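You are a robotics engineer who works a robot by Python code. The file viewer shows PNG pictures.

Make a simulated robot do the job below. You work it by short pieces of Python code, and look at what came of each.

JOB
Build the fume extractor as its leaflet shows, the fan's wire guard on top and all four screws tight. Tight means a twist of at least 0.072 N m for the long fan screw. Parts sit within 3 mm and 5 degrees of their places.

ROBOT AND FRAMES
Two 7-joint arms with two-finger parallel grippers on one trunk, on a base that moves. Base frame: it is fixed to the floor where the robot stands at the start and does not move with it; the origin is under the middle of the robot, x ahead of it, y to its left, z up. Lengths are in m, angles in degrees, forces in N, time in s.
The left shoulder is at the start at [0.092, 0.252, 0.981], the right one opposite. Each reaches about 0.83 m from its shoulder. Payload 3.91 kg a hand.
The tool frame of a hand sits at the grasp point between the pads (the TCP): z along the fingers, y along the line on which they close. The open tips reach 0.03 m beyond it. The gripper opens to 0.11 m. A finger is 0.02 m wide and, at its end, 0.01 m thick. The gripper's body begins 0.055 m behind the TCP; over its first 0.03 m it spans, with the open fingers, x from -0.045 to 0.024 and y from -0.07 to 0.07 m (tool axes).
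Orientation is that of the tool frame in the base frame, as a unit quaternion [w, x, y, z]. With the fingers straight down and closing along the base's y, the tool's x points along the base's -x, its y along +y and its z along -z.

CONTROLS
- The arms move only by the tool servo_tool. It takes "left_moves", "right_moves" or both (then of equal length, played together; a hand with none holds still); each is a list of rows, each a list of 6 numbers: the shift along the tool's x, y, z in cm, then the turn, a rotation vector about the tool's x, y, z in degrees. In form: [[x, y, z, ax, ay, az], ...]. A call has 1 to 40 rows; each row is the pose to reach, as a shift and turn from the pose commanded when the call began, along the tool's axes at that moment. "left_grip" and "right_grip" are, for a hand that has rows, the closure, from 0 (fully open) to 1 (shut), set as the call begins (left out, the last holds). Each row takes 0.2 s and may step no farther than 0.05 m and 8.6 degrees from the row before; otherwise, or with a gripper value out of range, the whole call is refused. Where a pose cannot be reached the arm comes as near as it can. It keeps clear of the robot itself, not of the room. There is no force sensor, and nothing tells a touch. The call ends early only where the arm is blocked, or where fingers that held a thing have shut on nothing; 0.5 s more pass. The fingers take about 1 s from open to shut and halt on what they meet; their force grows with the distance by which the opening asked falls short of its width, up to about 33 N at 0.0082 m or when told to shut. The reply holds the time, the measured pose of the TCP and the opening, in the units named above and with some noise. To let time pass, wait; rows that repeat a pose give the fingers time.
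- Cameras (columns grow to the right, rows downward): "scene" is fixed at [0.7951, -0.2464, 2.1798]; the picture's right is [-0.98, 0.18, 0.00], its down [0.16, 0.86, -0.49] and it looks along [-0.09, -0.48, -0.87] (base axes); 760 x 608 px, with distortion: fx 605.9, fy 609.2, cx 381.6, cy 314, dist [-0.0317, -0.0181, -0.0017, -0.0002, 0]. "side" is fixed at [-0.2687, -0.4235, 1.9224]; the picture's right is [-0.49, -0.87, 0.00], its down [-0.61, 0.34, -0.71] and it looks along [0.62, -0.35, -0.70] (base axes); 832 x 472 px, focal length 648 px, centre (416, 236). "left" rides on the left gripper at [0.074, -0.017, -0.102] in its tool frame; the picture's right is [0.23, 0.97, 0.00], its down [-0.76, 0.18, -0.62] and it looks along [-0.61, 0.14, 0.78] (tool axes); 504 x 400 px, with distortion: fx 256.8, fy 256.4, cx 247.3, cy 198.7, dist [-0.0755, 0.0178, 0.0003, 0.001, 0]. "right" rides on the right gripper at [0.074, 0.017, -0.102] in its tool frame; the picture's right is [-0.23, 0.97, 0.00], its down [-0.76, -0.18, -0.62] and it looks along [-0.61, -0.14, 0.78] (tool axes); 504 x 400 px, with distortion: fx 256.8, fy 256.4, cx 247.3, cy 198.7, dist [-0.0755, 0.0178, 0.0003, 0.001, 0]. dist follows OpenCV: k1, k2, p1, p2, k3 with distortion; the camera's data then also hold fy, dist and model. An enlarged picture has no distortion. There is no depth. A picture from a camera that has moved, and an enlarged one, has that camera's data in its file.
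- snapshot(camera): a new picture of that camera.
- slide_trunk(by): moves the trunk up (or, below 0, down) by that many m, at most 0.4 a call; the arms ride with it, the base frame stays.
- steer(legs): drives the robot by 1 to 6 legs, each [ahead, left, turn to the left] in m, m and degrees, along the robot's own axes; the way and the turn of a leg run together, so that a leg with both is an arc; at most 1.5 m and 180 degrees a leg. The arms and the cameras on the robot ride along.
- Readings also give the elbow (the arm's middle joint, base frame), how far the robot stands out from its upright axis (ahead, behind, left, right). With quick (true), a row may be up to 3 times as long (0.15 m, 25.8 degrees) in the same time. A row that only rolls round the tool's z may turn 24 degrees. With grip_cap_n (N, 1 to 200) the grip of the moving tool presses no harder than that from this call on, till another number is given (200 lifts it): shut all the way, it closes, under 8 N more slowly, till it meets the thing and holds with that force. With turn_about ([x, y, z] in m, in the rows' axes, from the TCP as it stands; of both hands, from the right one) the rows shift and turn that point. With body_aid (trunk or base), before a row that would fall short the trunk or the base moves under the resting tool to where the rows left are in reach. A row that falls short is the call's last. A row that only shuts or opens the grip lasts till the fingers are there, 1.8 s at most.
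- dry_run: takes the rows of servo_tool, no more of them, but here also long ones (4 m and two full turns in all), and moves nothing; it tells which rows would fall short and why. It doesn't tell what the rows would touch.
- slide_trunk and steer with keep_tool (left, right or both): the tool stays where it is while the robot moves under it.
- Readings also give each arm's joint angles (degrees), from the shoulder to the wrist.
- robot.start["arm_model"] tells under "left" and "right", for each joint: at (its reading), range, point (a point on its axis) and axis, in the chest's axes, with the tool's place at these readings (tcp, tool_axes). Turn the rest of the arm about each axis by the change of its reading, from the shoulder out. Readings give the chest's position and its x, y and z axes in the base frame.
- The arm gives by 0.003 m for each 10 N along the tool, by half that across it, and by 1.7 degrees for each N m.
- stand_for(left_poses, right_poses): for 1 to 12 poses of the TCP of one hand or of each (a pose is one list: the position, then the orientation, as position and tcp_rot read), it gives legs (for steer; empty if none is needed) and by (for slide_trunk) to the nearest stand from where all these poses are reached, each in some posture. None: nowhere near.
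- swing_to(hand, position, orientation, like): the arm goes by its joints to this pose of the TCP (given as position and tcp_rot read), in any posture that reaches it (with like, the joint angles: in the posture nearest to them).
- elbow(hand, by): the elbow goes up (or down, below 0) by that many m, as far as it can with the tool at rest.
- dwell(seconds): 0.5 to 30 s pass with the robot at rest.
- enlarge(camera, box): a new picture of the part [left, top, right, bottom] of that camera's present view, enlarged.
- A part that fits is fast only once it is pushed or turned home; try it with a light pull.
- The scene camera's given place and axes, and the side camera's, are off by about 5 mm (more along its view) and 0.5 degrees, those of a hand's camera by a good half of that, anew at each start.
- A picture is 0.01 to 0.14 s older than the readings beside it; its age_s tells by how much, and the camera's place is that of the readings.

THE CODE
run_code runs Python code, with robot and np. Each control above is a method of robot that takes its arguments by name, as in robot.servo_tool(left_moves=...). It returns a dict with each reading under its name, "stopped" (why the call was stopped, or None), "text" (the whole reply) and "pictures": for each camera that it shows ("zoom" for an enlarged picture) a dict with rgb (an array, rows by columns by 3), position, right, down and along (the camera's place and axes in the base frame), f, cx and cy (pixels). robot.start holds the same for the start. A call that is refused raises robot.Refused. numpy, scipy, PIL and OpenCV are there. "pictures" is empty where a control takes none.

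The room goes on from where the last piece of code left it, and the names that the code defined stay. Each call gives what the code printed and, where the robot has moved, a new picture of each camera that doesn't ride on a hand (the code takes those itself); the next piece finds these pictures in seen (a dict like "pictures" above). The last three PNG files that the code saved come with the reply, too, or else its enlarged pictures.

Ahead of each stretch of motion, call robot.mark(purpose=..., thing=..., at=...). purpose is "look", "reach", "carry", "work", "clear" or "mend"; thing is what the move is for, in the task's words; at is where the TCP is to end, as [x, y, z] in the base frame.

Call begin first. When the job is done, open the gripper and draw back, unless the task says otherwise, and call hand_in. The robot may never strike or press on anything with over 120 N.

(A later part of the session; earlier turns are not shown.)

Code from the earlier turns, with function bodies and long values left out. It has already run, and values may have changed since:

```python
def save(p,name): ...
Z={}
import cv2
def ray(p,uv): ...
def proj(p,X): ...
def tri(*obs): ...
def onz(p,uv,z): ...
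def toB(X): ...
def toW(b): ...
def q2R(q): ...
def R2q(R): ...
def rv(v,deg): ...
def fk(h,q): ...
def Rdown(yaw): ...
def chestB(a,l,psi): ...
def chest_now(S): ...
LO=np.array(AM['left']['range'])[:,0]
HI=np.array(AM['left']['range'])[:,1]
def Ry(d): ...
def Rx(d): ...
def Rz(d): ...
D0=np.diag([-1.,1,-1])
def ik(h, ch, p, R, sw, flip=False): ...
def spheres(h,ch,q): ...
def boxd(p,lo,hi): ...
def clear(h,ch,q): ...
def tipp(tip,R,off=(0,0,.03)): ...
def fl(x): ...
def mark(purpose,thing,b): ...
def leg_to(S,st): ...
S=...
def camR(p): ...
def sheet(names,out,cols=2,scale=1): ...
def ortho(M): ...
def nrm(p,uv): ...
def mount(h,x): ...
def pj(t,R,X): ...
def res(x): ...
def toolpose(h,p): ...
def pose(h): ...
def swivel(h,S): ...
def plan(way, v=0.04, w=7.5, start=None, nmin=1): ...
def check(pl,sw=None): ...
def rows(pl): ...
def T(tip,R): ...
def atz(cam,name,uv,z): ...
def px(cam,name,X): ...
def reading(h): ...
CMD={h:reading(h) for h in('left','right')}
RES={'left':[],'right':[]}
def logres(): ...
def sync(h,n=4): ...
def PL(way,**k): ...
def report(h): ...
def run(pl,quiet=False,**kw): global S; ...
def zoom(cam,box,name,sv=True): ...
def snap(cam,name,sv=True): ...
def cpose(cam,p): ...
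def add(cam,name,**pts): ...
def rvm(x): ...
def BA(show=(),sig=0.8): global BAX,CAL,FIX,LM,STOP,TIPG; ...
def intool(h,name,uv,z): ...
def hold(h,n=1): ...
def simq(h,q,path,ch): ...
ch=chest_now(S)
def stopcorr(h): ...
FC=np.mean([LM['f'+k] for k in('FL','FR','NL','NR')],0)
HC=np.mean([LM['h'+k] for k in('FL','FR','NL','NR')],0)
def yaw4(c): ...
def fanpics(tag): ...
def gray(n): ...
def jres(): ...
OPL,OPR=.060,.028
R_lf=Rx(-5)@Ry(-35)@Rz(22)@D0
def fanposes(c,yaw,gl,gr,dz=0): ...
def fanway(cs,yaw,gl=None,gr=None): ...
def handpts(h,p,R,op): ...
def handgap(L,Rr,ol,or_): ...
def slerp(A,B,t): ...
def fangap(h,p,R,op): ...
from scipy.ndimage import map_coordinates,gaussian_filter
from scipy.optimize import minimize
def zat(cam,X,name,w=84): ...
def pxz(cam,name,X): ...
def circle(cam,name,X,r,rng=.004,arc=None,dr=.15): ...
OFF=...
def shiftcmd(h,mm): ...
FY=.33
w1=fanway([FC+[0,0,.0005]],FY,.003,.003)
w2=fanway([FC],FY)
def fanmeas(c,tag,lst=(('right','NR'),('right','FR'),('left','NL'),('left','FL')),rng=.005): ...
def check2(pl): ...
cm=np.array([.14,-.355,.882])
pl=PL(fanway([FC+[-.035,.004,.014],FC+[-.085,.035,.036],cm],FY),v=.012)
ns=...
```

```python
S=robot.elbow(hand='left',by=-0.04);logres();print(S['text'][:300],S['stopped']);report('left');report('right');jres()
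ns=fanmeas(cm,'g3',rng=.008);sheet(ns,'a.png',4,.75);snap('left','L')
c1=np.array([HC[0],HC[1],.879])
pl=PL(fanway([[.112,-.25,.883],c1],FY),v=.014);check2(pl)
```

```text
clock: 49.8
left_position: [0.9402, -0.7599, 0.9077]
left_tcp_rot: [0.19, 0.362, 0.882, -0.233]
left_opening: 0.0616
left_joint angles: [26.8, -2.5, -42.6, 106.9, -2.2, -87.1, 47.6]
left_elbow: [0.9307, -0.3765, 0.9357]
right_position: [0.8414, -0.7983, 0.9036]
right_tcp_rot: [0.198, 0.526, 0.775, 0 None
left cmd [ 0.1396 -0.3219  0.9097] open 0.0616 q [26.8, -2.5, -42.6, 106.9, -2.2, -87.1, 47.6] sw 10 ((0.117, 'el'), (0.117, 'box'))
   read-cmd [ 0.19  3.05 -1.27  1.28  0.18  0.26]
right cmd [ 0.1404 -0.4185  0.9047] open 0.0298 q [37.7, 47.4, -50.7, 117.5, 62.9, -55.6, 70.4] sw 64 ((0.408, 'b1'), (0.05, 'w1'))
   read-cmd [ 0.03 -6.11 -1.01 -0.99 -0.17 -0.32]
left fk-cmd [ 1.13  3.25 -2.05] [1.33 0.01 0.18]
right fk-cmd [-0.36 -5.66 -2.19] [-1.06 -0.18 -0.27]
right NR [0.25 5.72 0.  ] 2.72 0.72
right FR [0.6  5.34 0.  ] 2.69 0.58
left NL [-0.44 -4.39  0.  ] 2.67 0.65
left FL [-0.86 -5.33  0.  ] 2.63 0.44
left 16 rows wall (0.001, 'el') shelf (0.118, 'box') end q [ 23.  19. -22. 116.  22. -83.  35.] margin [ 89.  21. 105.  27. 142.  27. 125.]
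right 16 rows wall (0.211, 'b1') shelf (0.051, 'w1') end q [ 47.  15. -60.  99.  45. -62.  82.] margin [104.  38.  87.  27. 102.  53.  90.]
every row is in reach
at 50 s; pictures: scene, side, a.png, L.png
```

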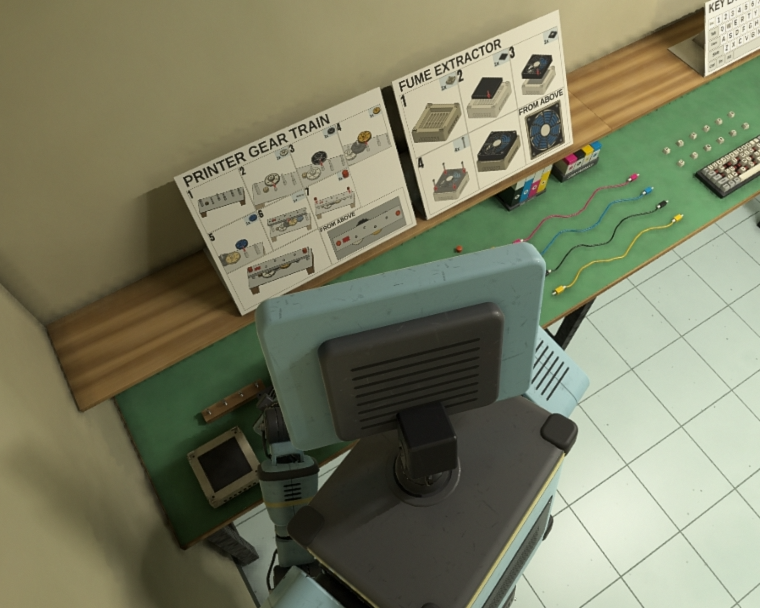

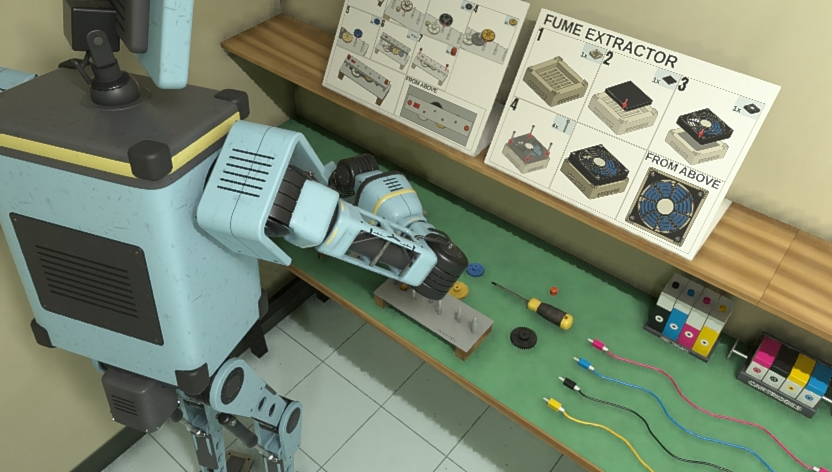

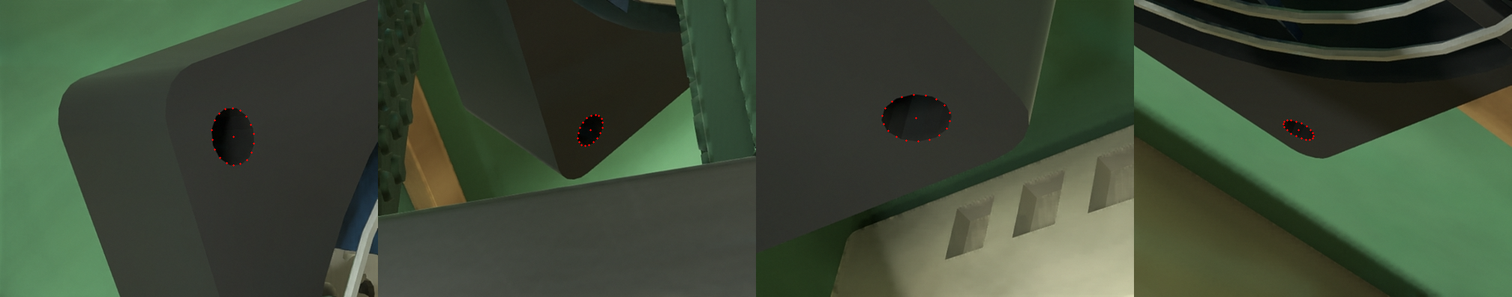

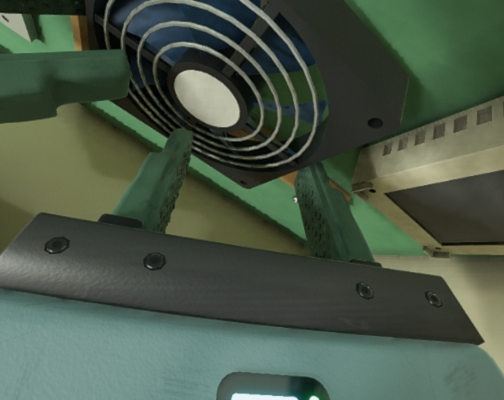

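```python
c0_=np.array([.108,-.21,.882])
pl=PL(fanway([c0_],FY),v=.014)
if check2(pl)>.02:
    mark('carry','fan',fanway([c1],FY)['right'][0][0]);run(pl)
    S=robot.elbow(hand='left',by=-0.04);logres();report('left')
    pl=PL(fanway([c1],FY),v=.012)
    if check2(pl)>.018:
        run(pl);jres();ns=fanmeas(c1,'g4',rng=.008);sheet(ns,'a.png',4,.75)
    snap('right','R');snap('left','L')
```

```text
left 12 rows wall (0.027, 'el') shelf (0.118, 'box') end q [ 23.  14. -27. 117.  16. -85.  39.] margin [ 89.  21. 105.  27. 148.  28. 125.]
right 12 rows wall (0.259, 'b1') shelf (0.051, 'w1') end q [ 45.  23. -58. 106.  48. -62.  81.] margin [104.  46.  89.  27. 101.  53.  91.]
every row is in reach
left cmd [ 0.1076 -0.1769  0.9097] open 0.0616 q [22.6, 13.9, -27.4, 117.4, 14.2, -85.6, 38.0] sw 20 ((0.029, 'el'), (0.143, 'box'))
   read-cmd [-1.24  4.06 -0.42  1.3  -0.16  0.23]
right cmd [ 0.1084 -0.2735  0.9047] open 0.0298 q [44.9, 23.2, -58.3, 106.7, 47.3, -63.1, 81.7] sw 47 ((0.262, 'b1'), (0.074, 'w1'))
   read-cmd [ 0.39 -4.88 -2.47 -1.03  0.01 -0.08]
left cmd [ 0.1076 -0.1769  0.9097] open 0.0615 q [20.4, 9.4, -23.4, 117.4, 11.7, -86.7, 32.7] sw 14 ((0.055, 'el'), (0.143, 'box'))
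   read-cmd [-1.49  4.4  -0.62  1.3  -0.16  0.23]
left 6 rows wall (0.03, 'f1') shelf (0.142, 'box') end q [ 21.  13. -18. 116.  19. -85.  29.] margin [ 86.  32. 125.  27. 145.  28. 140.]
right 6 rows wall (0.211, 'b1') shelf (0.074, 'w1') end q [ 47.  15. -60.  99.  45. -62.  82.] margin [111.  38.  87.  38. 117.  53.  90.]
every row is in reach
left cmd [ 0.1051 -0.1293  0.9067] open 0.0615 q [20.5, 13.6, -18.0, 116.3, 18.0, -85.1, 29.2] sw 18 ((0.029, 'el'), (0.146, 'box'))
   read-cmd [-1.03  3.43  0.77  1.3  -0.16  0.23]
right cmd [ 0.1058 -0.2259  0.9017] open 0.0298 q [47.0, 15.4, -59.6, 99.3, 45.0, -63.1, 81.9] sw 44 ((0.215, 'b1'), (0.078, 'w1'))
   read-cmd [ 0.84 -5.96 -1.46 -0.98 -0.13  0.03]
left fk-cmd [-0.97  3.15 -0.27] [ 1.24 -0.09  0.25]
right fk-cmd [ 0.06 -5.33 -2.25] [-0.93 -0.1  -0.01]
right NR [0.19 4.72 0.  ] 2.74 0.77
right FR [0.48 6.24 0.  ] 2.67 0.58
left NL [-0.07 -5.77  0.  ] 2.69 0.77
left FL [-1.54 -4.73  0.  ] 2.62 0.51
at 55 s; pictures: scene, side, a.png, R.png, L.png
```

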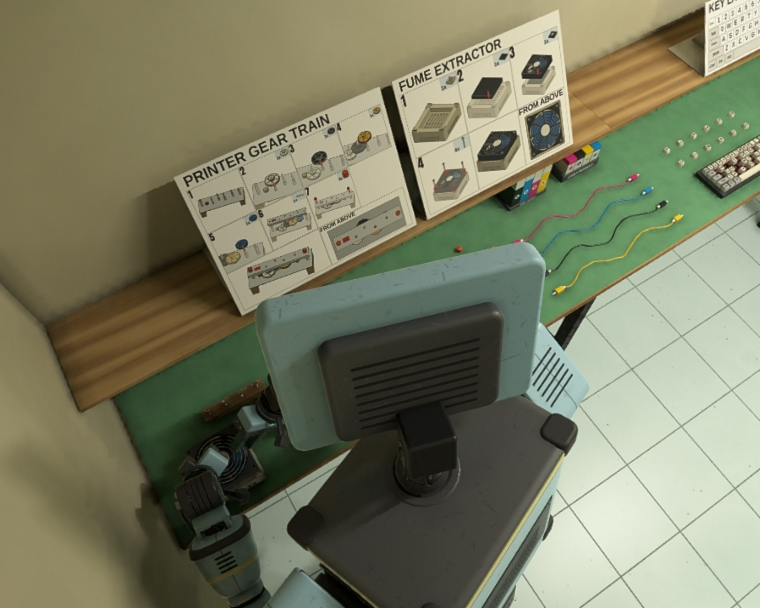

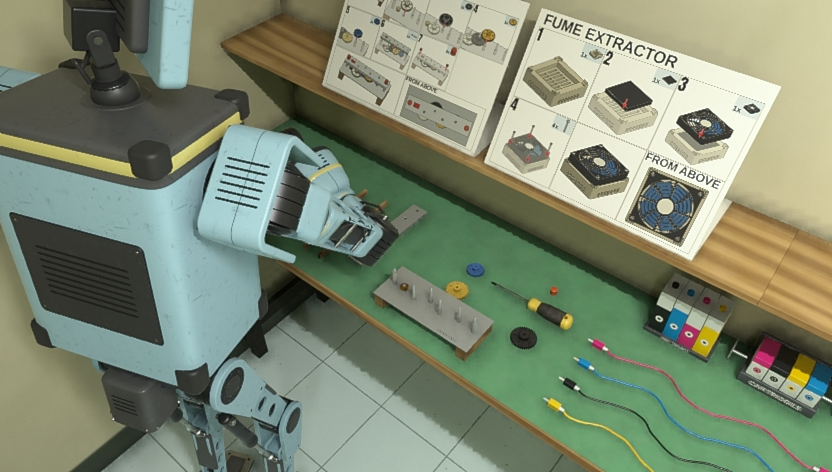

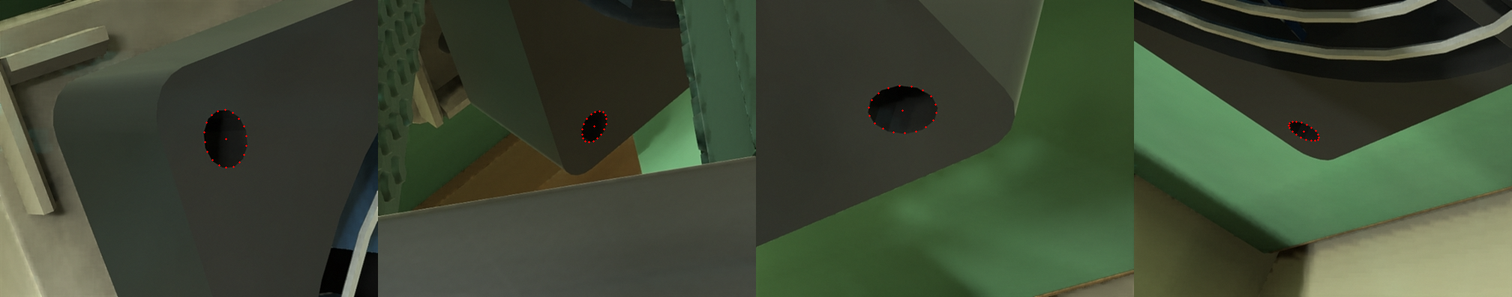

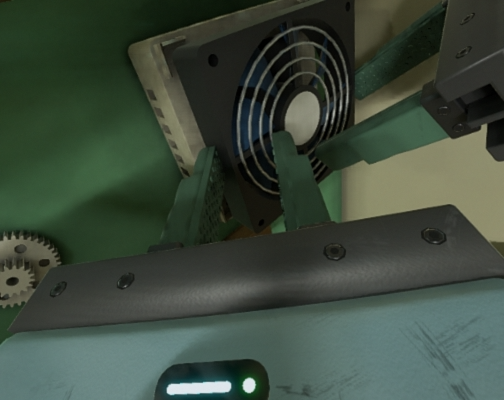

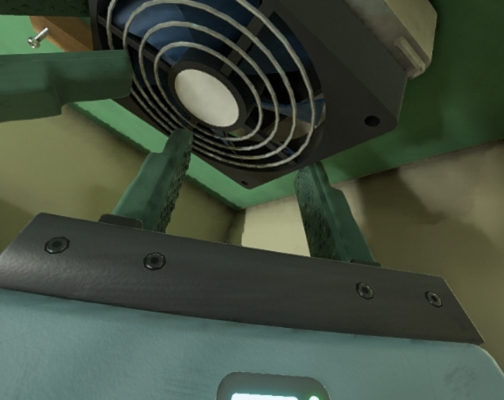

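```python
def est(h,n=3):
    m=np.mean(RES[h][-n:],0);return CMD[h][0]+m[:3]/1000,rvm(m[3:])@CMD[h][1]
ns=[];G={}
for cam,k in[('right','NR'),('right','FR'),('right','NL'),('left','NL'),('left','FL')]:
    X=c1+OFF[k];n='h'+cam[0]+k;zat(cam,X,n);Z[n]['tool']=est(cam);c,rr,uv,s_=circle(cam,n,X,.00272,rng=.005);print(cam,k,np.round((c-X)*1000,2),round(rr*1000,2));G[cam,k]=c
# lip geometry from the earlier close pictures
hz=.8398
h6a=atz('right','r6a',(228.5,194.5),hz);h6b=atz('right','r6b',(274.5,137),hz)
for dz in(.004,.005,.006):
    print(dz,[np.round((atz('right','r6a',uv,hz+dz)-h6a)*1000,1) for uv in[(219,63),(218,73),(57,116),(152,295)]],[np.round((atz('right','r6b',uv,hz+dz)-h6b)*1000,1) for uv in[(213,16),(213,33),(407,188),(392,192)]])
for cam,k in[('right','NR'),('right','FR'),('left','NL')]:
    n='k'+cam[0]+k;zat(cam,HC+OFF[k]*1.08+[0,0,.006],n);Z[n]['tool']=est(cam);ns.append(n)
zoom('right',[120,10,250,200],'kk',0);ns.append('kk');sheet(ns,'a.png');zoom('scene',[165,410,285,510],'b');
```

```text
right NR [ 0.67 -2.67  0.  ] 2.67
right FR [-1.3  -0.56  0.  ] 2.61
right NL [-1.64 -1.5   0.  ] 2.7
left NL [-1.55 -1.65  0.  ] 2.71
left FL [-2.26  0.66  0.  ] 2.64
0.004 [array([ -6.4, -11.1,   4. ]), array([ -5.9, -10.4,   4. ]), array([ 11.2, -10.6,   4. ]), array([10.8,  6.5,  4. ])] [array([  5.9, -10.5,   4. ]), array([ 6. , -9.3,  4. ]), array([-11. ,   6.3,   4. ]), array([-9.6,  6.3,  4. ])]
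0.005 [array([ -6.8, -11.1,   5. ]), array([ -6.3, -10.4,   5. ]), array([ 10.7, -10.7,   5. ]), array([10.3,  6.3,  5. ])] [array([  6.1, -10.5,   5. ]), array([ 6.2, -9.4,  5. ]), array([-10.7,   6.2,   5. ]), array([-9.3,  6.2,  5. ])]
0.006 [array([ -7.2, -11.2,   6. ]), array([ -6.7, -10.5,   6. ]), array([ 10.2, -10.7,   6. ]), array([9.8, 6.2, 6. ])] [array([  6.3, -10.6,   6. ]), array([ 6.4, -9.4,  6. ]), array([-10.3,   6. ,   6. ]), array([-9.,  6.,  6.])]
at 55 s; pictures: a.png, b.png
```

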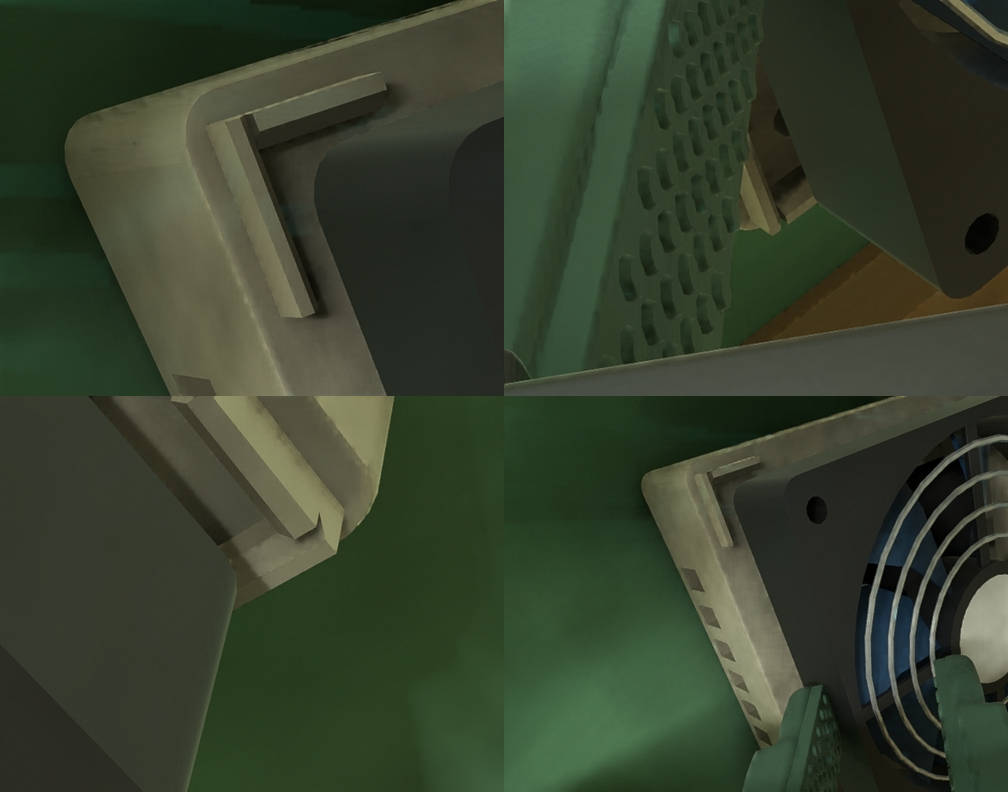

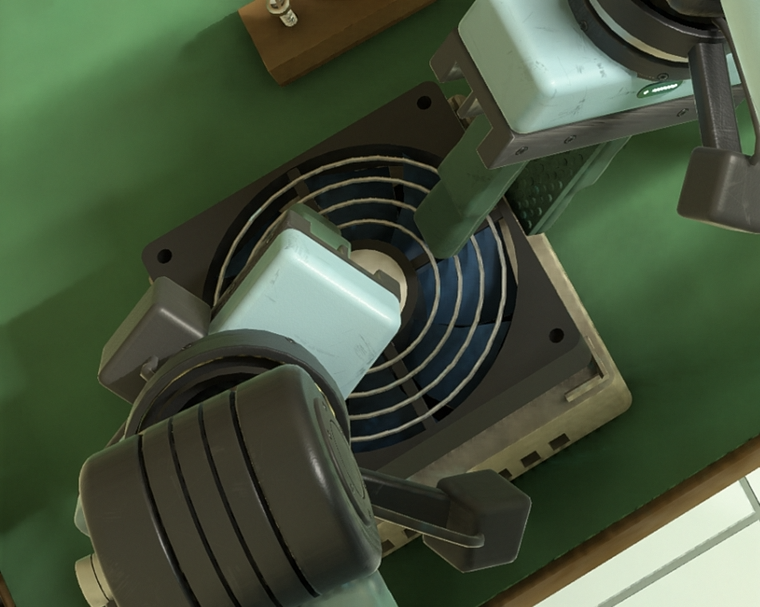

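```python
def rigid2(A,B):
    A=np.array(A)[:,:2];B=np.array(B)[:,:2];a=A-A.mean(0);b=B-B.mean(0)
    th=np.arctan2((a[:,0]*b[:,1]-a[:,1]*b[:,0]).sum(),(a*b).sum());R=Rz(np.degrees(th))[:2,:2]
    return B.mean(0)-R@A.mean(0),np.degrees(th),np.sqrt((b**2).sum()/(a**2).sum())
hs={k:circle('scene','sc_h',LM['h'+k],.0027,.002)[0] for k in OFF};print('housing',rigid2([OFF[k] for k in hs],list(hs.values())))
fs={}
for k,uv in(('FL',(164,257)),('FR',(424,103)),('NR',(556,336))):
    fs[k]=circle('scene','b',atz('scene','b',uv,.8778),.0027,.001)[0]
print('fan',rigid2([OFF[k] for k in fs],list(fs.values())))
def tri2(*L):
    A=np.zeros((3,3));b=np.zeros(3)
    for o,X in L:
        d=(X-o)/np.linalg.norm(X-o);M=np.eye(3)-np.outer(d,d);A+=M;b+=M@o
    return np.linalg.solve(A,b)
cs_=cpose('scene',Z['b'])[0];cr_=cpose('right',Z['krNR'])[0];cl_=cpose('left',Z['klNL'])[0]
for k,L in(('NR',[(cs_,fs['NR']),(cr_,G['right','NR'])]),('FR',[(cs_,fs['FR']),(cr_,G['right','FR'])]),('FL',[(cs_,fs['FL']),(cl_,G['left','FL'])]),('NL',[(cr_,G['right','NL']),(cl_,G['left','NL'])])):print(k,(tri2(*L)-c1-OFF[k])*1000)
for cam,n,k,uv,o in[('right','krNR','NR',(300,317),(6.2,-10.55)),('right','krNR','NR',(228,120),(-10.55,-10.55)),('right','krNR','NR',(382,73),(-10.55,6.2)),('right','krFR','FR',(272,235),(10.55,-10.55)),('left','klNL','NL',(337,157),(-10.55,10.55))]:
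    print(cam,k,((atz(cam,n,uv,HC[2]+.0052)-HC-OFF[k])*1000)[:2]-o)
```

```text
housing (array([ 0.1057, -0.1623]), np.float64(0.1889741801523118), np.float64(1.00082729259024))
fan (array([ 0.1055, -0.1634]), np.float64(1.406183871741534), np.float64(1.0022053251276943))
NR [ 0.7966 -2.5216 -0.1532]
FR [ 1.3208  0.5798 -2.0671]
FL [-1.5389  0.6461 -0.2965]
NL [-1.6576 -1.7617  0.1581]
right NR [ 0.1064 -0.7984]
right NR [ 0.0563 -0.3392]
right NR [ 0.2485 -0.5345]
right FR [0.3299 0.0688]
left NL [-0.4155 -0.1654]
at 55 s; pictures: none, as the robot has not moved
```

```python
FYc=FY-1.22;c2=np.array([c1[0]+.00045,c1[1]+.00085,.8725])
pl=PL(fanway([c2],FYc),v=.003,w=.6);mark('carry','fan',pl[1]['right'][-1][0]-[0,0,.008]);run(pl)
def fanscene(z):
    zoom('scene',[180,415,290,503],'b',0);fs={k:circle('scene','b',np.r_[HC[:2],z]+OFF[k],.0027,.004)[0] for k in('FL','FR','NR')}
    print('scene fan',rigid2([OFF[k] for k in fs],list(fs.values())));save(Z['b_o'],'b.png')
    G={}
    for cam,k in[('right','NR'),('right','NL'),('left','NL'),('left','FL')]:
        X=np.r_[HC[:2],z]+OFF[k];n='h'+cam[0]+k;zat(cam,X,n);Z[n]['tool']=est(cam);G[cam,k]=circle(cam,n,X,.00272,rng=.004)[0]
    cs_=cpose('scene',Z['b'])[0];cr_=cpose('right',Z['hrNR'])[0];cl_=cpose('left',Z['hlNL'])[0]
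    for k,L in(('NR',[(cs_,fs['NR']),(cr_,G['right','NR'])]),('FL',[(cs_,fs['FL']),(cl_,G['left','FL'])]),('NL',[(cr_,G['right','NL']),(cl_,G['left','NL'])])):print(k,(tri2(*L)-HC-OFF[k])*1000)
    ns=[]
    for cam,k in[('right','NR'),('right','FR'),('left','NL')]:
        n='k'+cam[0]+k;zat(cam,HC+OFF[k]*1.08+[0,0,.006],n);ns.append(n)
    sheet(ns,'a.png',3)
fanscene(.872)
```

```text
left cmd [ 0.1062 -0.1285  0.9002] open 0.0618 q [20.4, 13.9, -18.0, 114.9, 18.7, -83.6, 28.1] sw 19 ((0.027, 'f1'), (0.149, 'box'))
   read-cmd [-0.56  4.28  0.12  1.28 -0.12  0.69]
right cmd [ 0.1049 -0.225   0.8952] open 0.0301 q [46.1, 15.0, -59.8, 98.8, 42.9, -62.4, 83.0] sw 43 ((0.214, 'b1'), (0.085, 'w1'))
   read-cmd [ 0.72 -4.61 -2.45 -1.08 -0.31 -0.05]
scene fan (array([ 0.1051, -0.1613]), np.float64(-0.2039098291013461), np.float64(1.0014714826544147))
NR [ 0.5144  1.314  29.2929]
FL [ 0.0023  0.6548 32.015 ]
NL [ 0.9817  2.0552 31.0864]
at 56 s; pictures: scene, side, b.png, a.png
```

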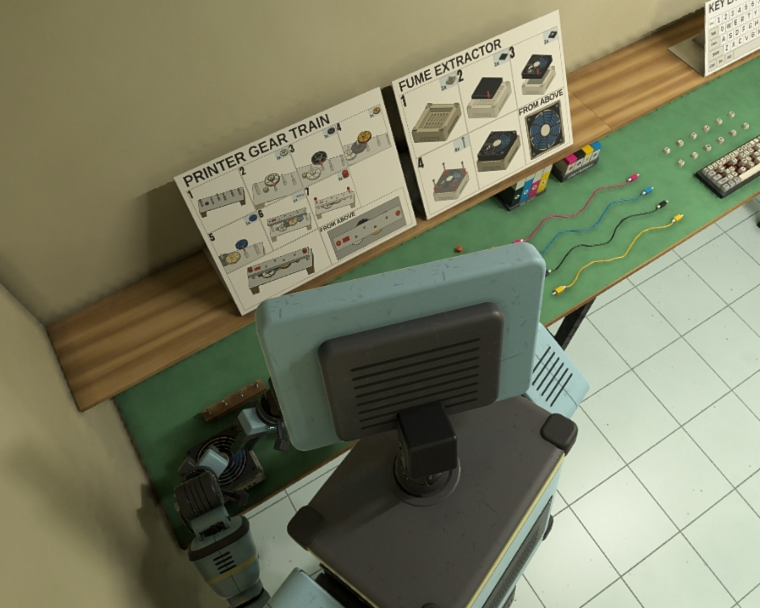

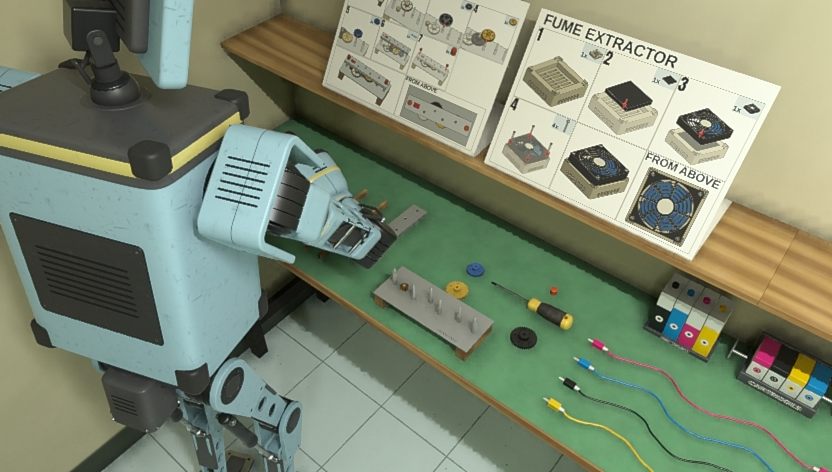

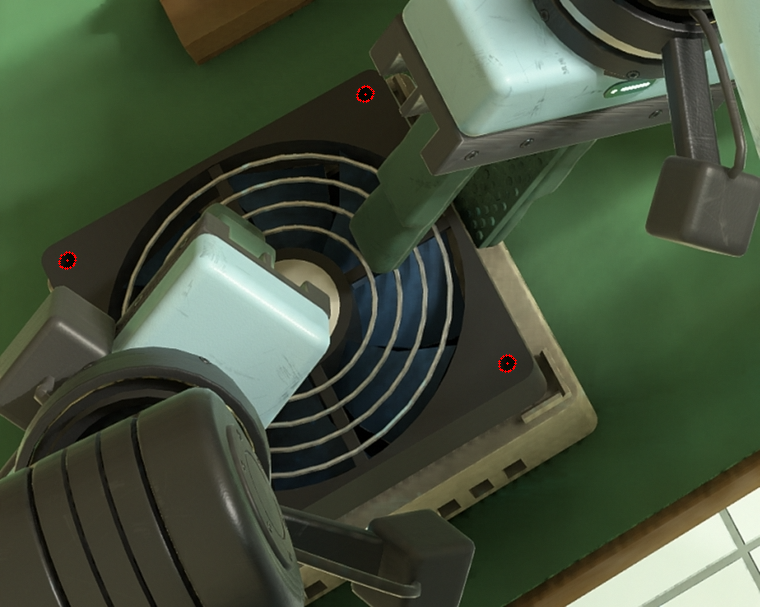

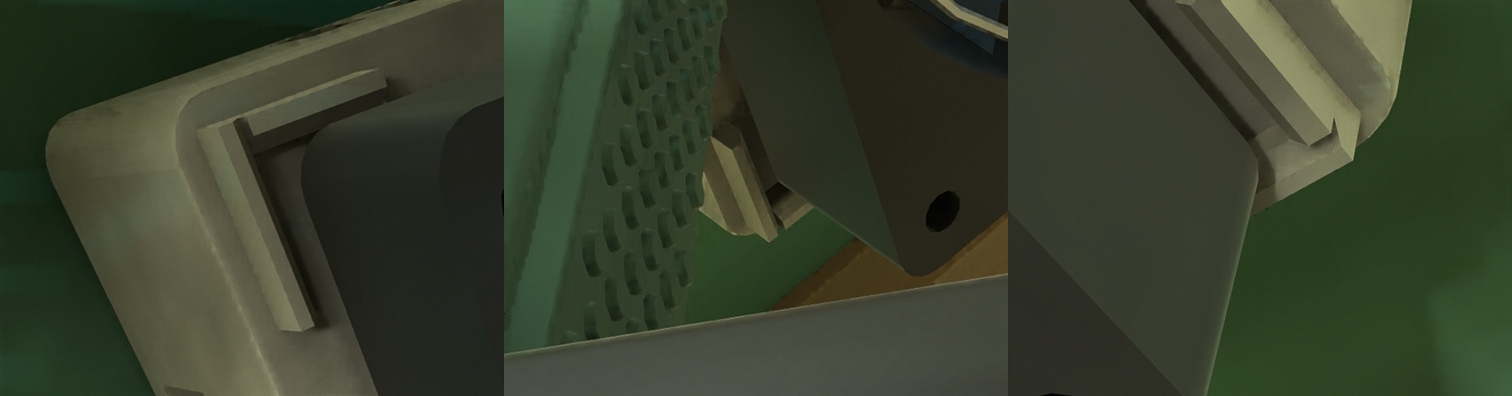

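```python
FYc+=.25;c3=c2+[0,-.0008,-.0005];c4=c3+[0,0,-.0068]
pl=PL(fanway([c3,c4],FYc),v=.002,w=.6);mark('carry','fan',pl[1]['right'][-1][0]);run(pl)
fanscene(.8653)
```

```text
left cmd [ 0.1061 -0.1293  0.8929] open 0.0616 q [19.8, 13.9, -18.1, 114.3, 18.5, -82.5, 27.9] sw 19 ((0.028, 'f1'), (0.153, 'box'))
   read-cmd [-1.11  4.15  0.59  1.28 -0.11  0.44]
right cmd [ 0.1052 -0.2259  0.8879] open 0.03 q [45.6, 15.1, -59.9, 98.4, 42.7, -61.6, 82.5] sw 43 ((0.215, 'b1'), (0.088, 'w1'))
   read-cmd [-0.15 -5.31 -0.01 -1.02 -0.4  -0.33]
scene fan (array([ 0.1054, -0.1622]), np.float64(0.14399655136312217), np.float64(1.001211666335655))
NR [ 0.7736  0.163  22.8367]
FL [-0.2001  0.2038 25.4611]
NL [ 0.4774  0.2815 23.9266]
at 58 s; pictures: scene, side, b.png, a.png
```

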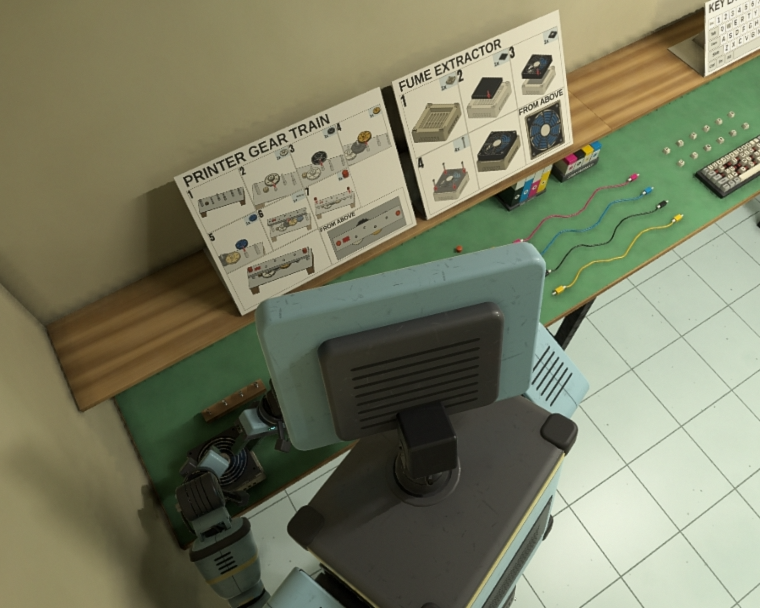

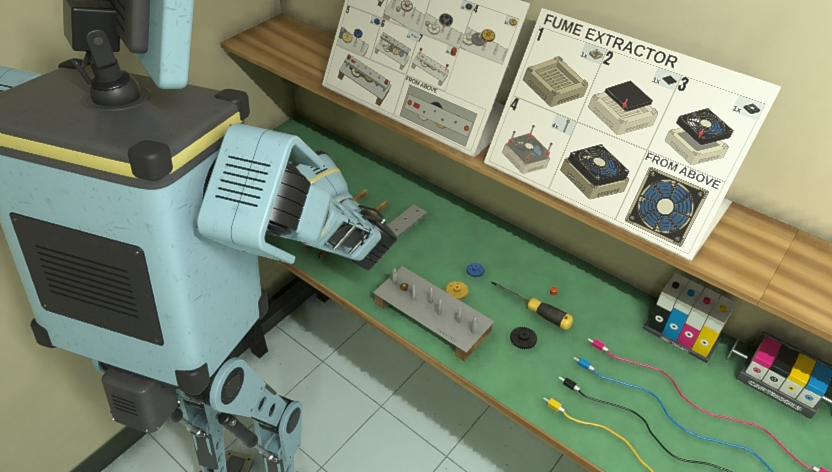

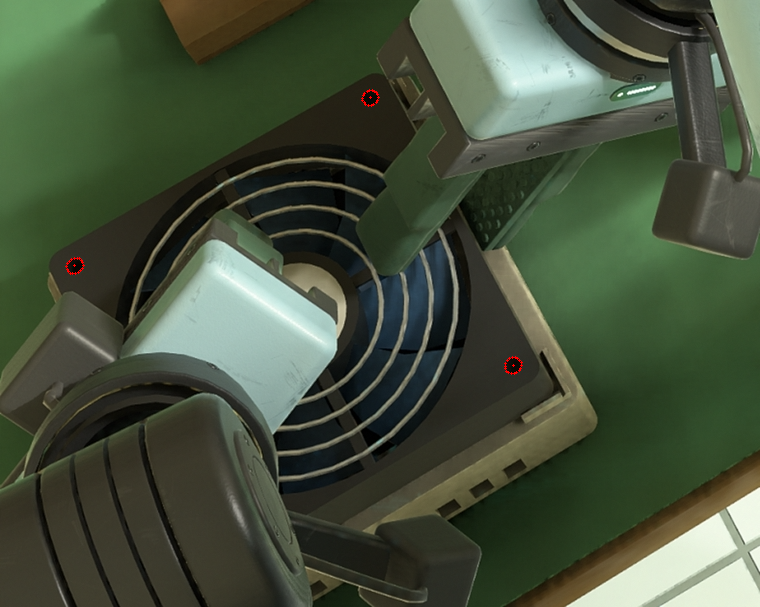

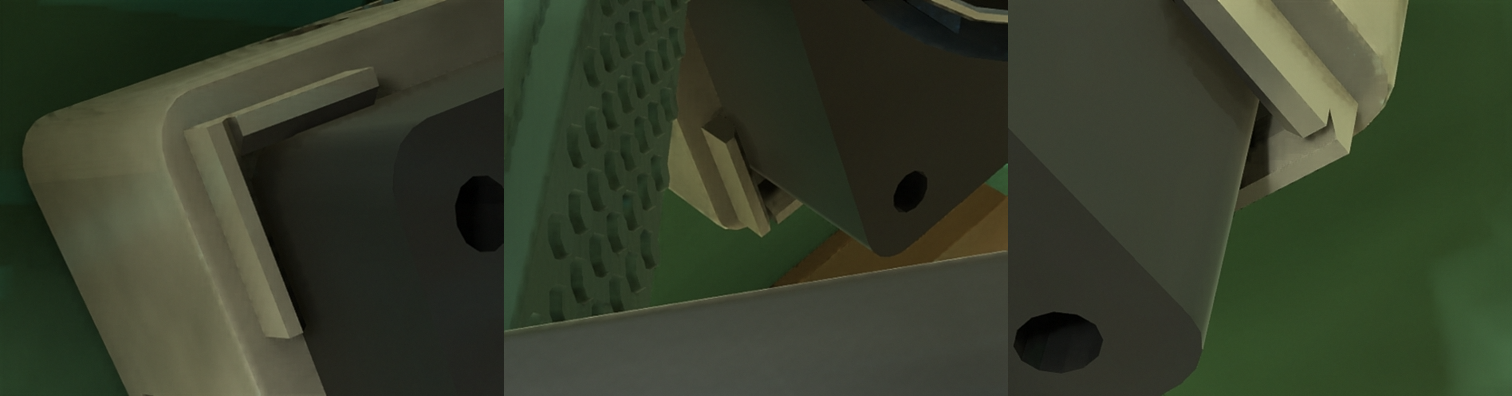

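```python
w1=fanway([c4],FYc,.003,.003)
R_s=Rz(5)@Ry(-27)@D0
def G_(X,R,d=.0255):return (np.array(X,float)-R[:,2]*d,R)
SH=lambda k:LM['s%d'%k]+[0,0,-.0022]
R_ob=Rx(46)@D0
pl=PL({'left':w1['left']+[(w1['left'][0][0]+[0,.001,.02],w1['left'][0][1]),T([.19,-.165,.887],slerp(R_lf,R_s,.75)),G_(SH(1)+[-.003,0,.02],R_s)],
       'right':w1['right']+[(w1['right'][0][0]+[0,-.025,.012],w1['right'][0][1]),T([.095,-.315,.895],R_ob),T([.09,-.345,.90],R_ob)]},v=.022,w=5)
print(min(handgap(a,b,.06,.028) for a,b in zip(pl[1]['left'],pl[1]['right'])),[np.round(p,3) for p,R in pl[1]['left'][:6]])
pl0=PL(w1,v=.004)
CMD0=dict(CMD);rest=plan({'left':[(w1['left'][0][0]+[0,.001,.02],w1['left'][0][1]),T([.19,-.165,.887],slerp(R_lf,R_s,.75)),G_(SH(1)+[-.003,0,.02],R_s)],
       'right':[(w1['right'][0][0]+[0,-.025,.012],w1['right'][0][1]),T([.095,-.315,.895],R_ob),T([.09,-.345,.90],R_ob)]},v=.022,w=5,start={h:w1[h][0] for h in w1})
def cat(a,b):return a[0],{h:a[1][h]+b[1][h] for h in a[1]}
pl=cat(pl0,rest)
if check2(pl)>.015:
    mark('reach','long fan screw',pl[1]['left'][-1][0]);run(pl);jres();snap('right','R');snap('left','L')
```

```text
(np.float64(0.034), 'f-', 'f+') [array([ 0.106, -0.12 ,  0.893]), array([ 0.106, -0.12 ,  0.911]), array([ 0.111, -0.123,  0.913]), array([ 0.128, -0.136,  0.913]), array([ 0.152, -0.151,  0.913]), array([ 0.173, -0.164,  0.913])]
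left 14 rows wall (0.019, 'f1') shelf (0.054, 'w2') end q [ 43.   3. -34.  83.  12. -83.  19.] margin [ 86.  26. 113.  28. 143.  25. 144.]
right 14 rows wall (0.213, 'b1') shelf (0.08, 'w1') end q [ 36.  39. -53. 123.  52. -57.  80.] margin [102.  38.  87.  21. 112.  52.  89.]
every row is in reach
left cmd [ 0.2277 -0.1839  0.8804] open 0.0598 q [43.2, 2.9, -34.0, 83.1, 11.5, -83.0, 19.5] sw 21 ((0.055, 'el'), (0.055, 'w2'))
   read-cmd [-1.22 -0.75 -0.17 -0.16  0.02  0.36]
right cmd [ 0.09   -0.3663  0.9206] open 0.0287 q [36.2, 39.7, -53.1, 122.9, 51.6, -56.4, 80.8] sw 55 ((0.359, 'b1'), (0.089, 'w1'))
   read-cmd [-0.4  -1.02 -0.13 -0.05  0.08 -0.05]
left fk-cmd [-0.56 -1.34 -0.45] [ 0.01 -0.02  0.24]
right fk-cmd [-0.93 -1.09 -0.92] [-0.03  0.02 -0.1 ]
at 61 s; pictures: scene, side, R.png, L.png
```

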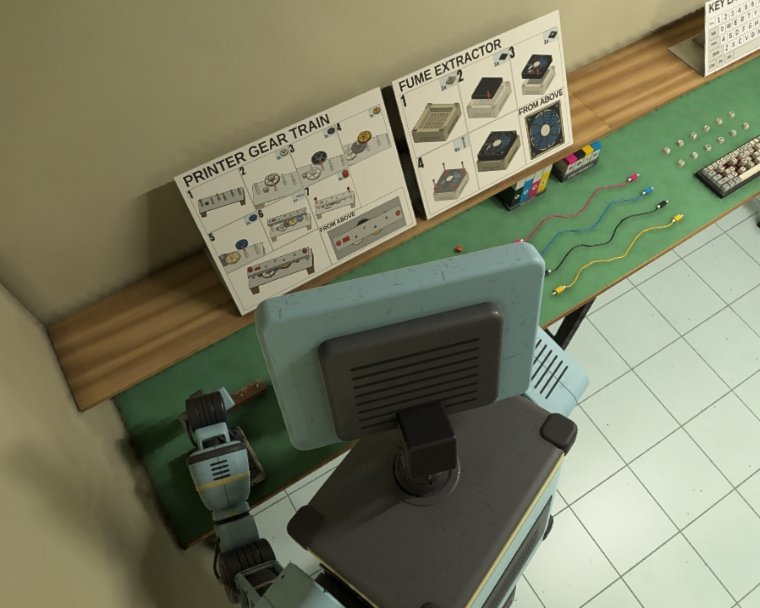

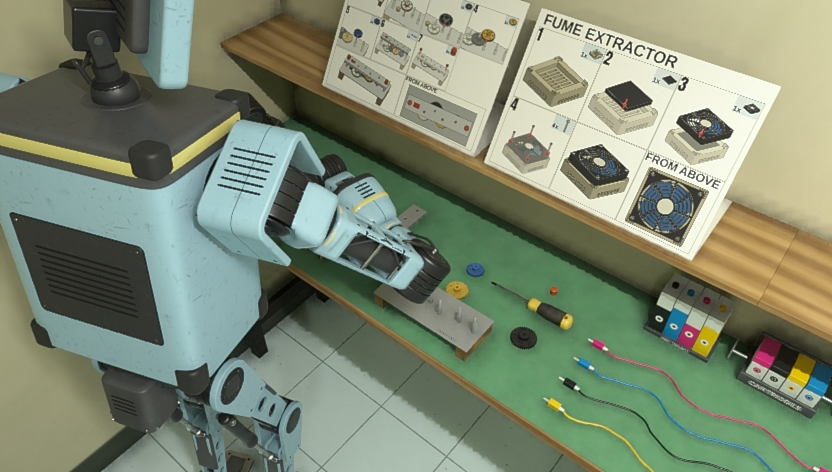

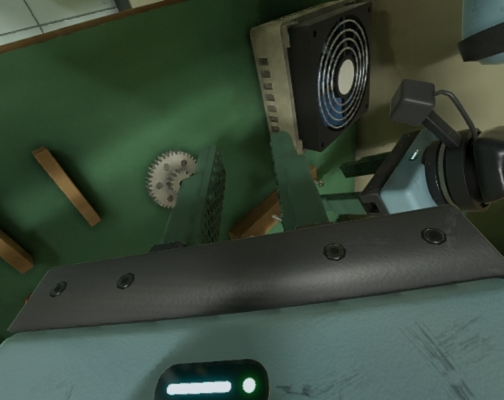

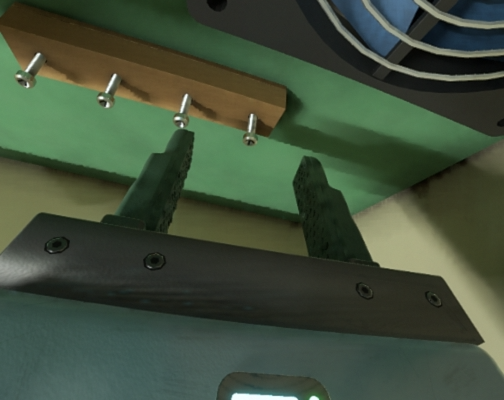

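```python
sync('left',1);sync('right',1)
FT=HC[2]+.025
for i in range(1,5):zat('left',LM['s%d'%i]+[0,0,-.004],'ls%d'%i)
zat('right',LM['s1'],'rs1');zat('left',np.r_[HC[:2],FT]+OFF['FR'],'laFR')
sheet(['ls1','ls2','ls3','ls4','rs1','laFR'],'a.png',3)
ns=[]
for k in OFF:
    X=np.r_[HC[:2],FT]+OFF[k];zat('right',X,'ra'+k);c,rr,uv,s_=circle('right','ra'+k,X,.00272,.005);print(k,(c-X)*1000,rr,uv);ns.append('ra'+k+'_o');Z['ra'+k]['uv']=uv
sheet(ns,'b.png')
for i in range(1,5):print(pxz('left','ls%d'%i,LM['s%d'%i]))
print(pxz('right','rs1',LM['s1']))
```

```text
FL [ 0.6718 -0.0858  0.    ] 0.002647851827971947 [248.5903 205.826 ]
FR [ 0.7    -0.2685  0.    ] 0.002665036766479385 [246.6164 206.3273]
NL [ 0.4999 -0.1411  0.    ] 0.0026360981491682215 [252.614   67.5808]
NR [ 0.477  -0.2648  0.    ] 0.0026730483754639944 [245.7393 204.1446]
[245.3387 230.4561]
[244.9129 231.608 ]
[245.8338 233.4335]
[142.2674 224.4672]
[250.5897 200.3271]
at 61 s; pictures: a.png, b.png
```

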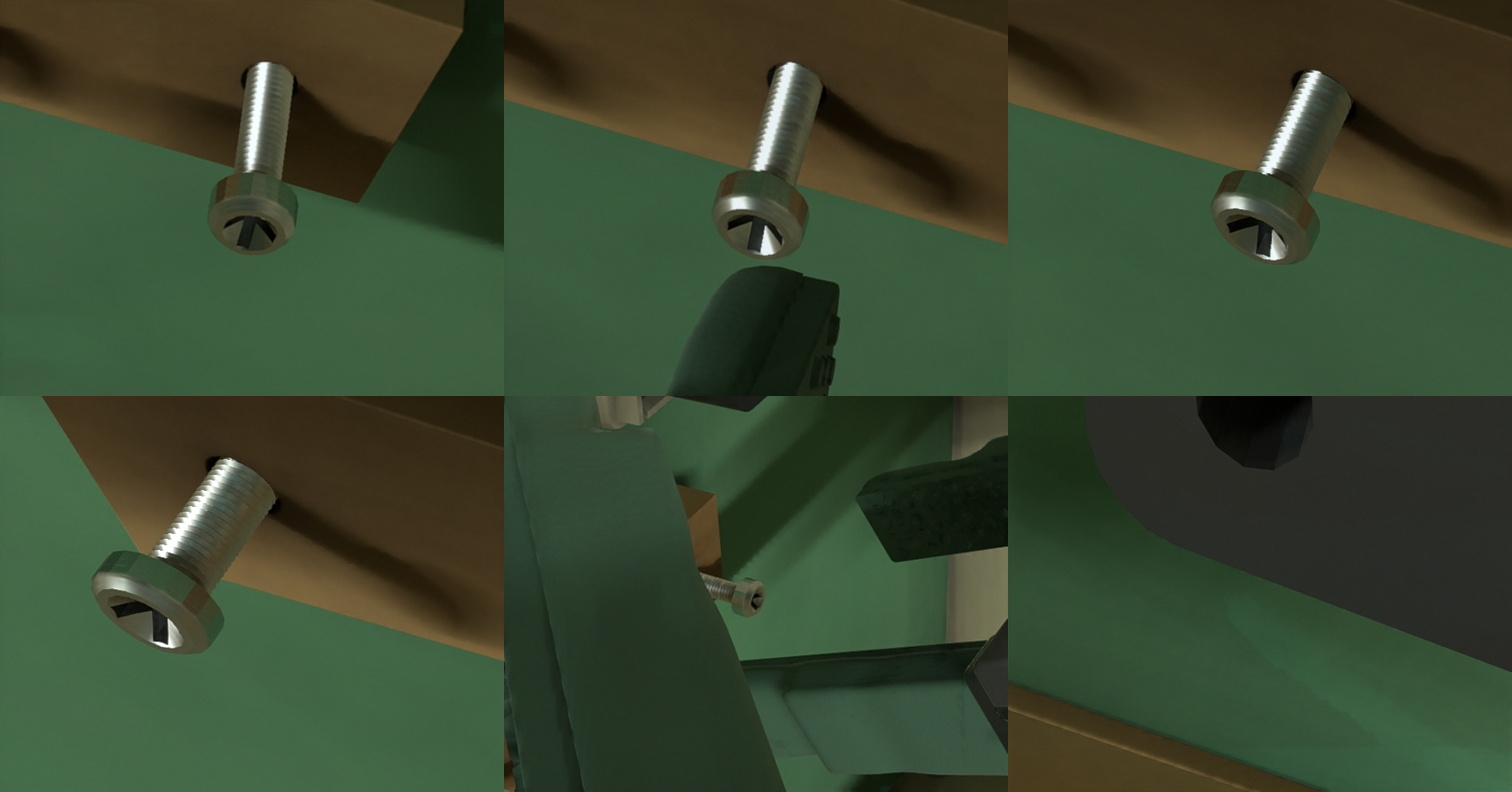

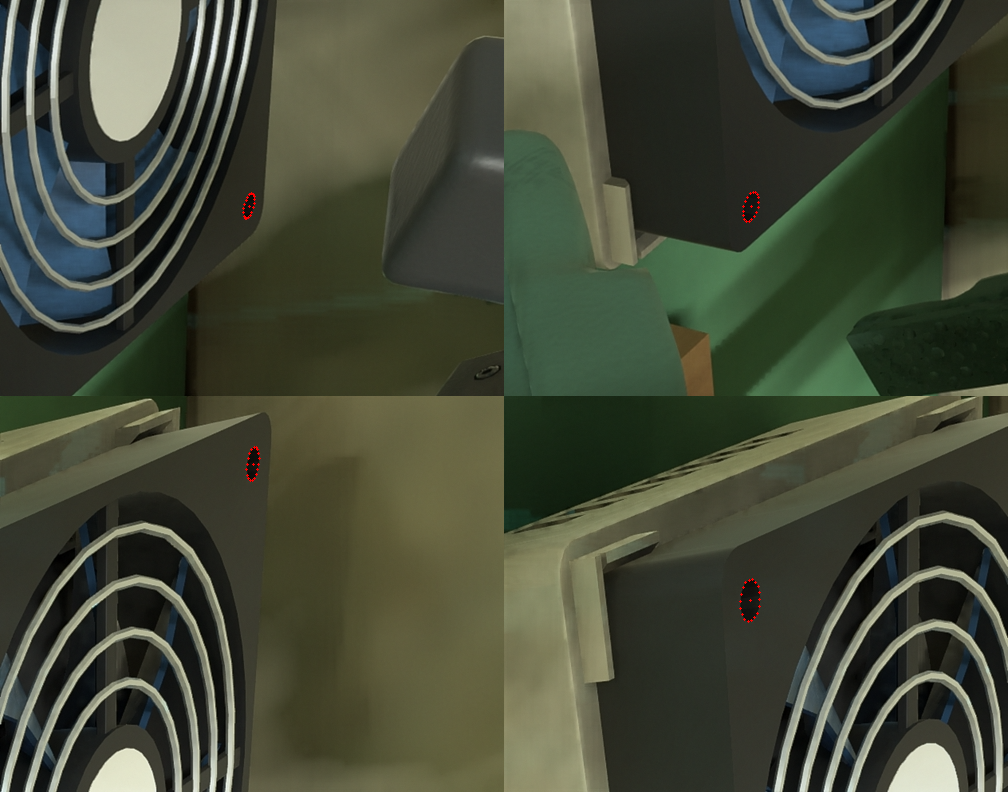

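```python
SL={i:atz('left','ls%d'%i,uv,LM['s%d'%i][2]) for i,uv in zip((1,2,3,4),[(250,233),(253,235),(250,237),(146,226)])}
for i in SL:print(SL[i],(SL[i]-LM['s%d'%i])*1000)
p,R=CMD['left'];print(pxz('right','rs1',np.array([p+R@[s*TIPG[0],.0299+.0007,TIPG[2]] for s in(1,-1)])),'seen (352,102),(388,166)')
for i,uv in zip((1,2,3,4),[(269,82),(293,84),(314,94),(242,89)]):print('foot',(atz('left','ls%d'%i,uv,.8205)-SL[i])*1000)
g=SL[1]+[0,0,-.0022]
pl=PL({'left':[G_(g,R_s)]},v=.008,nmin=4);mark('reach','long fan screw',pl[1]['left'][-1][0]);run(pl,left_grip=1-.024/.11)
zat('left',g,'a1');zat('right',g,'a2');print(pxz('left','a1',SL[1]))
c,rr,uv,s_=circle('left','a1',SL[1],.0031,.002);print((c-SL[1])*1000,rr,uv)
sheet(['a1_o','a2'],'a.png')
```

```text
[ 0.2424 -0.1823  0.8399] [0.1914 0.5637 0.    ]
[ 0.2426 -0.2242  0.8399] [0.1673 0.8045 0.    ]
[ 0.2428 -0.2663  0.8399] [0.3613 0.3099 0.    ]
[ 0.243  -0.3085  0.8399] [0.0707 0.2781 0.    ]
[[349.8626  96.9954]
 [388.6426 162.3764]] seen (352,102),(388,166)
foot [ -0.8146  -0.2629 -19.3975]
foot [ -1.0057  -0.1649 -19.404 ]
foot [ -0.8448   0.0359 -19.3964]
foot [ -0.7458   0.3956 -19.3969]
left cmd [ 0.2309 -0.1833  0.8604] open 0.0241 q [42.8, 2.7, -34.3, 79.6, 11.5, -79.2, 18.6] sw 21 ((0.056, 'el'), (0.065, 'w2'))
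   read-cmd [-0.86 -0.45 -0.12 -0.02  0.2  -0.12]
[252.4346 220.4249]
[1.8544 0.7924 0.    ] 0.003063711506413106 [254.8372 231.8629]
at 62 s; pictures: scene, side, a.png
```

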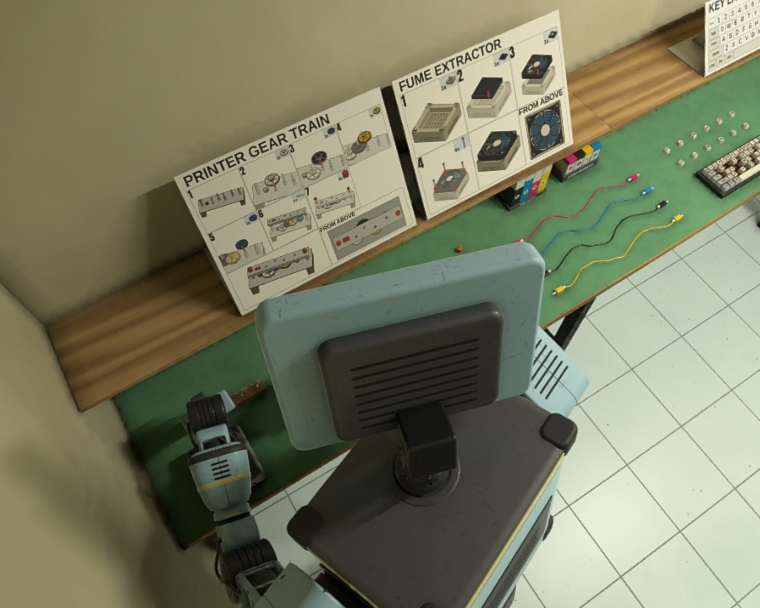

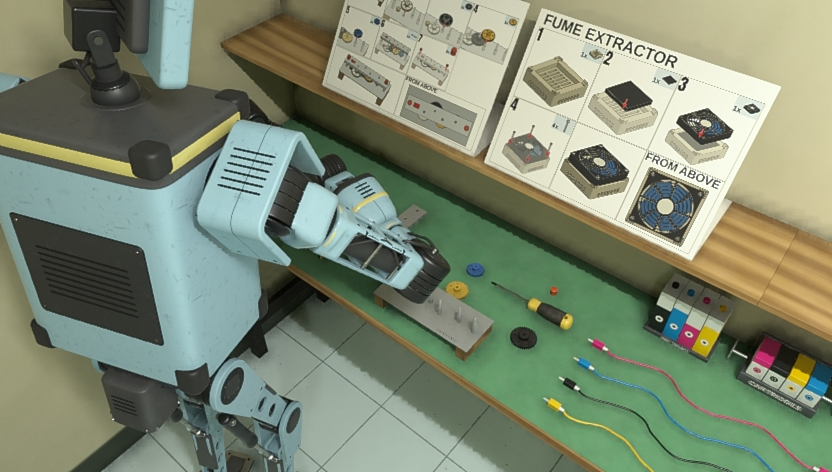

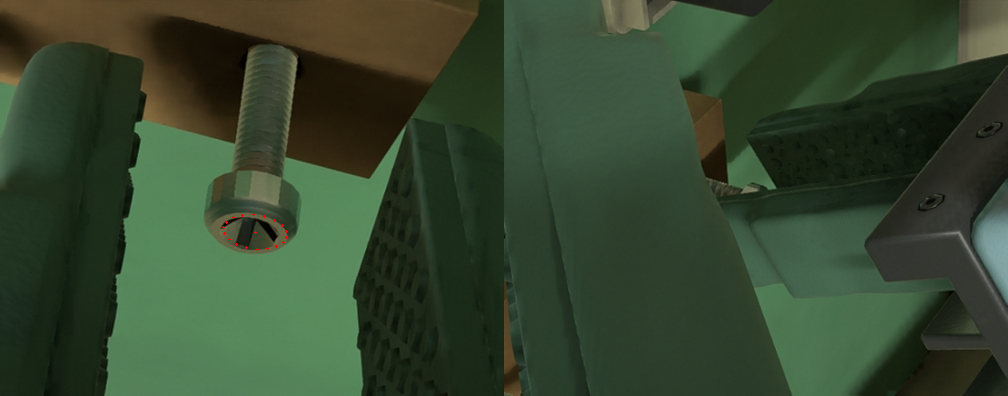

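```python
run(hold('left'),left_grip=1,grip_cap_n=22)
zat('left',g,'a0')
AH={k:np.r_[HC[:2],FT]+Rz(.14)@OFF[k] for k in OFF}
def carry_screw(g,k,zh):
    tg=np.r_[AH[k][:2],zh]
    a=PL({'left':[G_(g+[0,0,.024],R_s)]},v=.008)
    ways=[G_(g+[0,0,.012],R_s),G_(g+[0,0,.028],R_s),G_(np.r_[g[:2]+[-.012,0],zh-.008],R_s),G_(np.r_[g[:2]*.5+tg[:2]*.5,zh+(.006 if k[0]=='F' else .016)],R_s),G_(tg,R_s)]
    return PL({'left':ways},v=.016)
if .007<S['left_opening']<.012:
    pl=carry_screw(g,'FL',.906)
    if check2(pl)>.012:
        mark('carry','long fan screw',pl[1]['left'][-1][0]);run(pl)
        zat('left',AH['FL']+[0,0,.02],'a1',110);zat('right',AH['FL']+[0,0,.02],'a2');sheet(['a0','a1','a2'],'a.png',3)
```

```text
left cmd [ 0.2309 -0.1833  0.8604] open 0.0077 q [42.8, 2.6, -34.4, 79.6, 11.1, -79.1, 18.8] sw 21 ((0.057, 'el'), (0.064, 'w2'))
   read-cmd [-0.21 -0.89 -0.04  0.19 -0.23 -0.24]
left 12 rows wall (-0.004, 'el') shelf (0.045, 'w2') end q [ 36.  15. -26. 106.  19. -95.  16.] margin [102.  26. 113.  38. 145.  20. 152.]
every row is in reach
at 63 s; pictures: scene, side, 372_zoom.png
```

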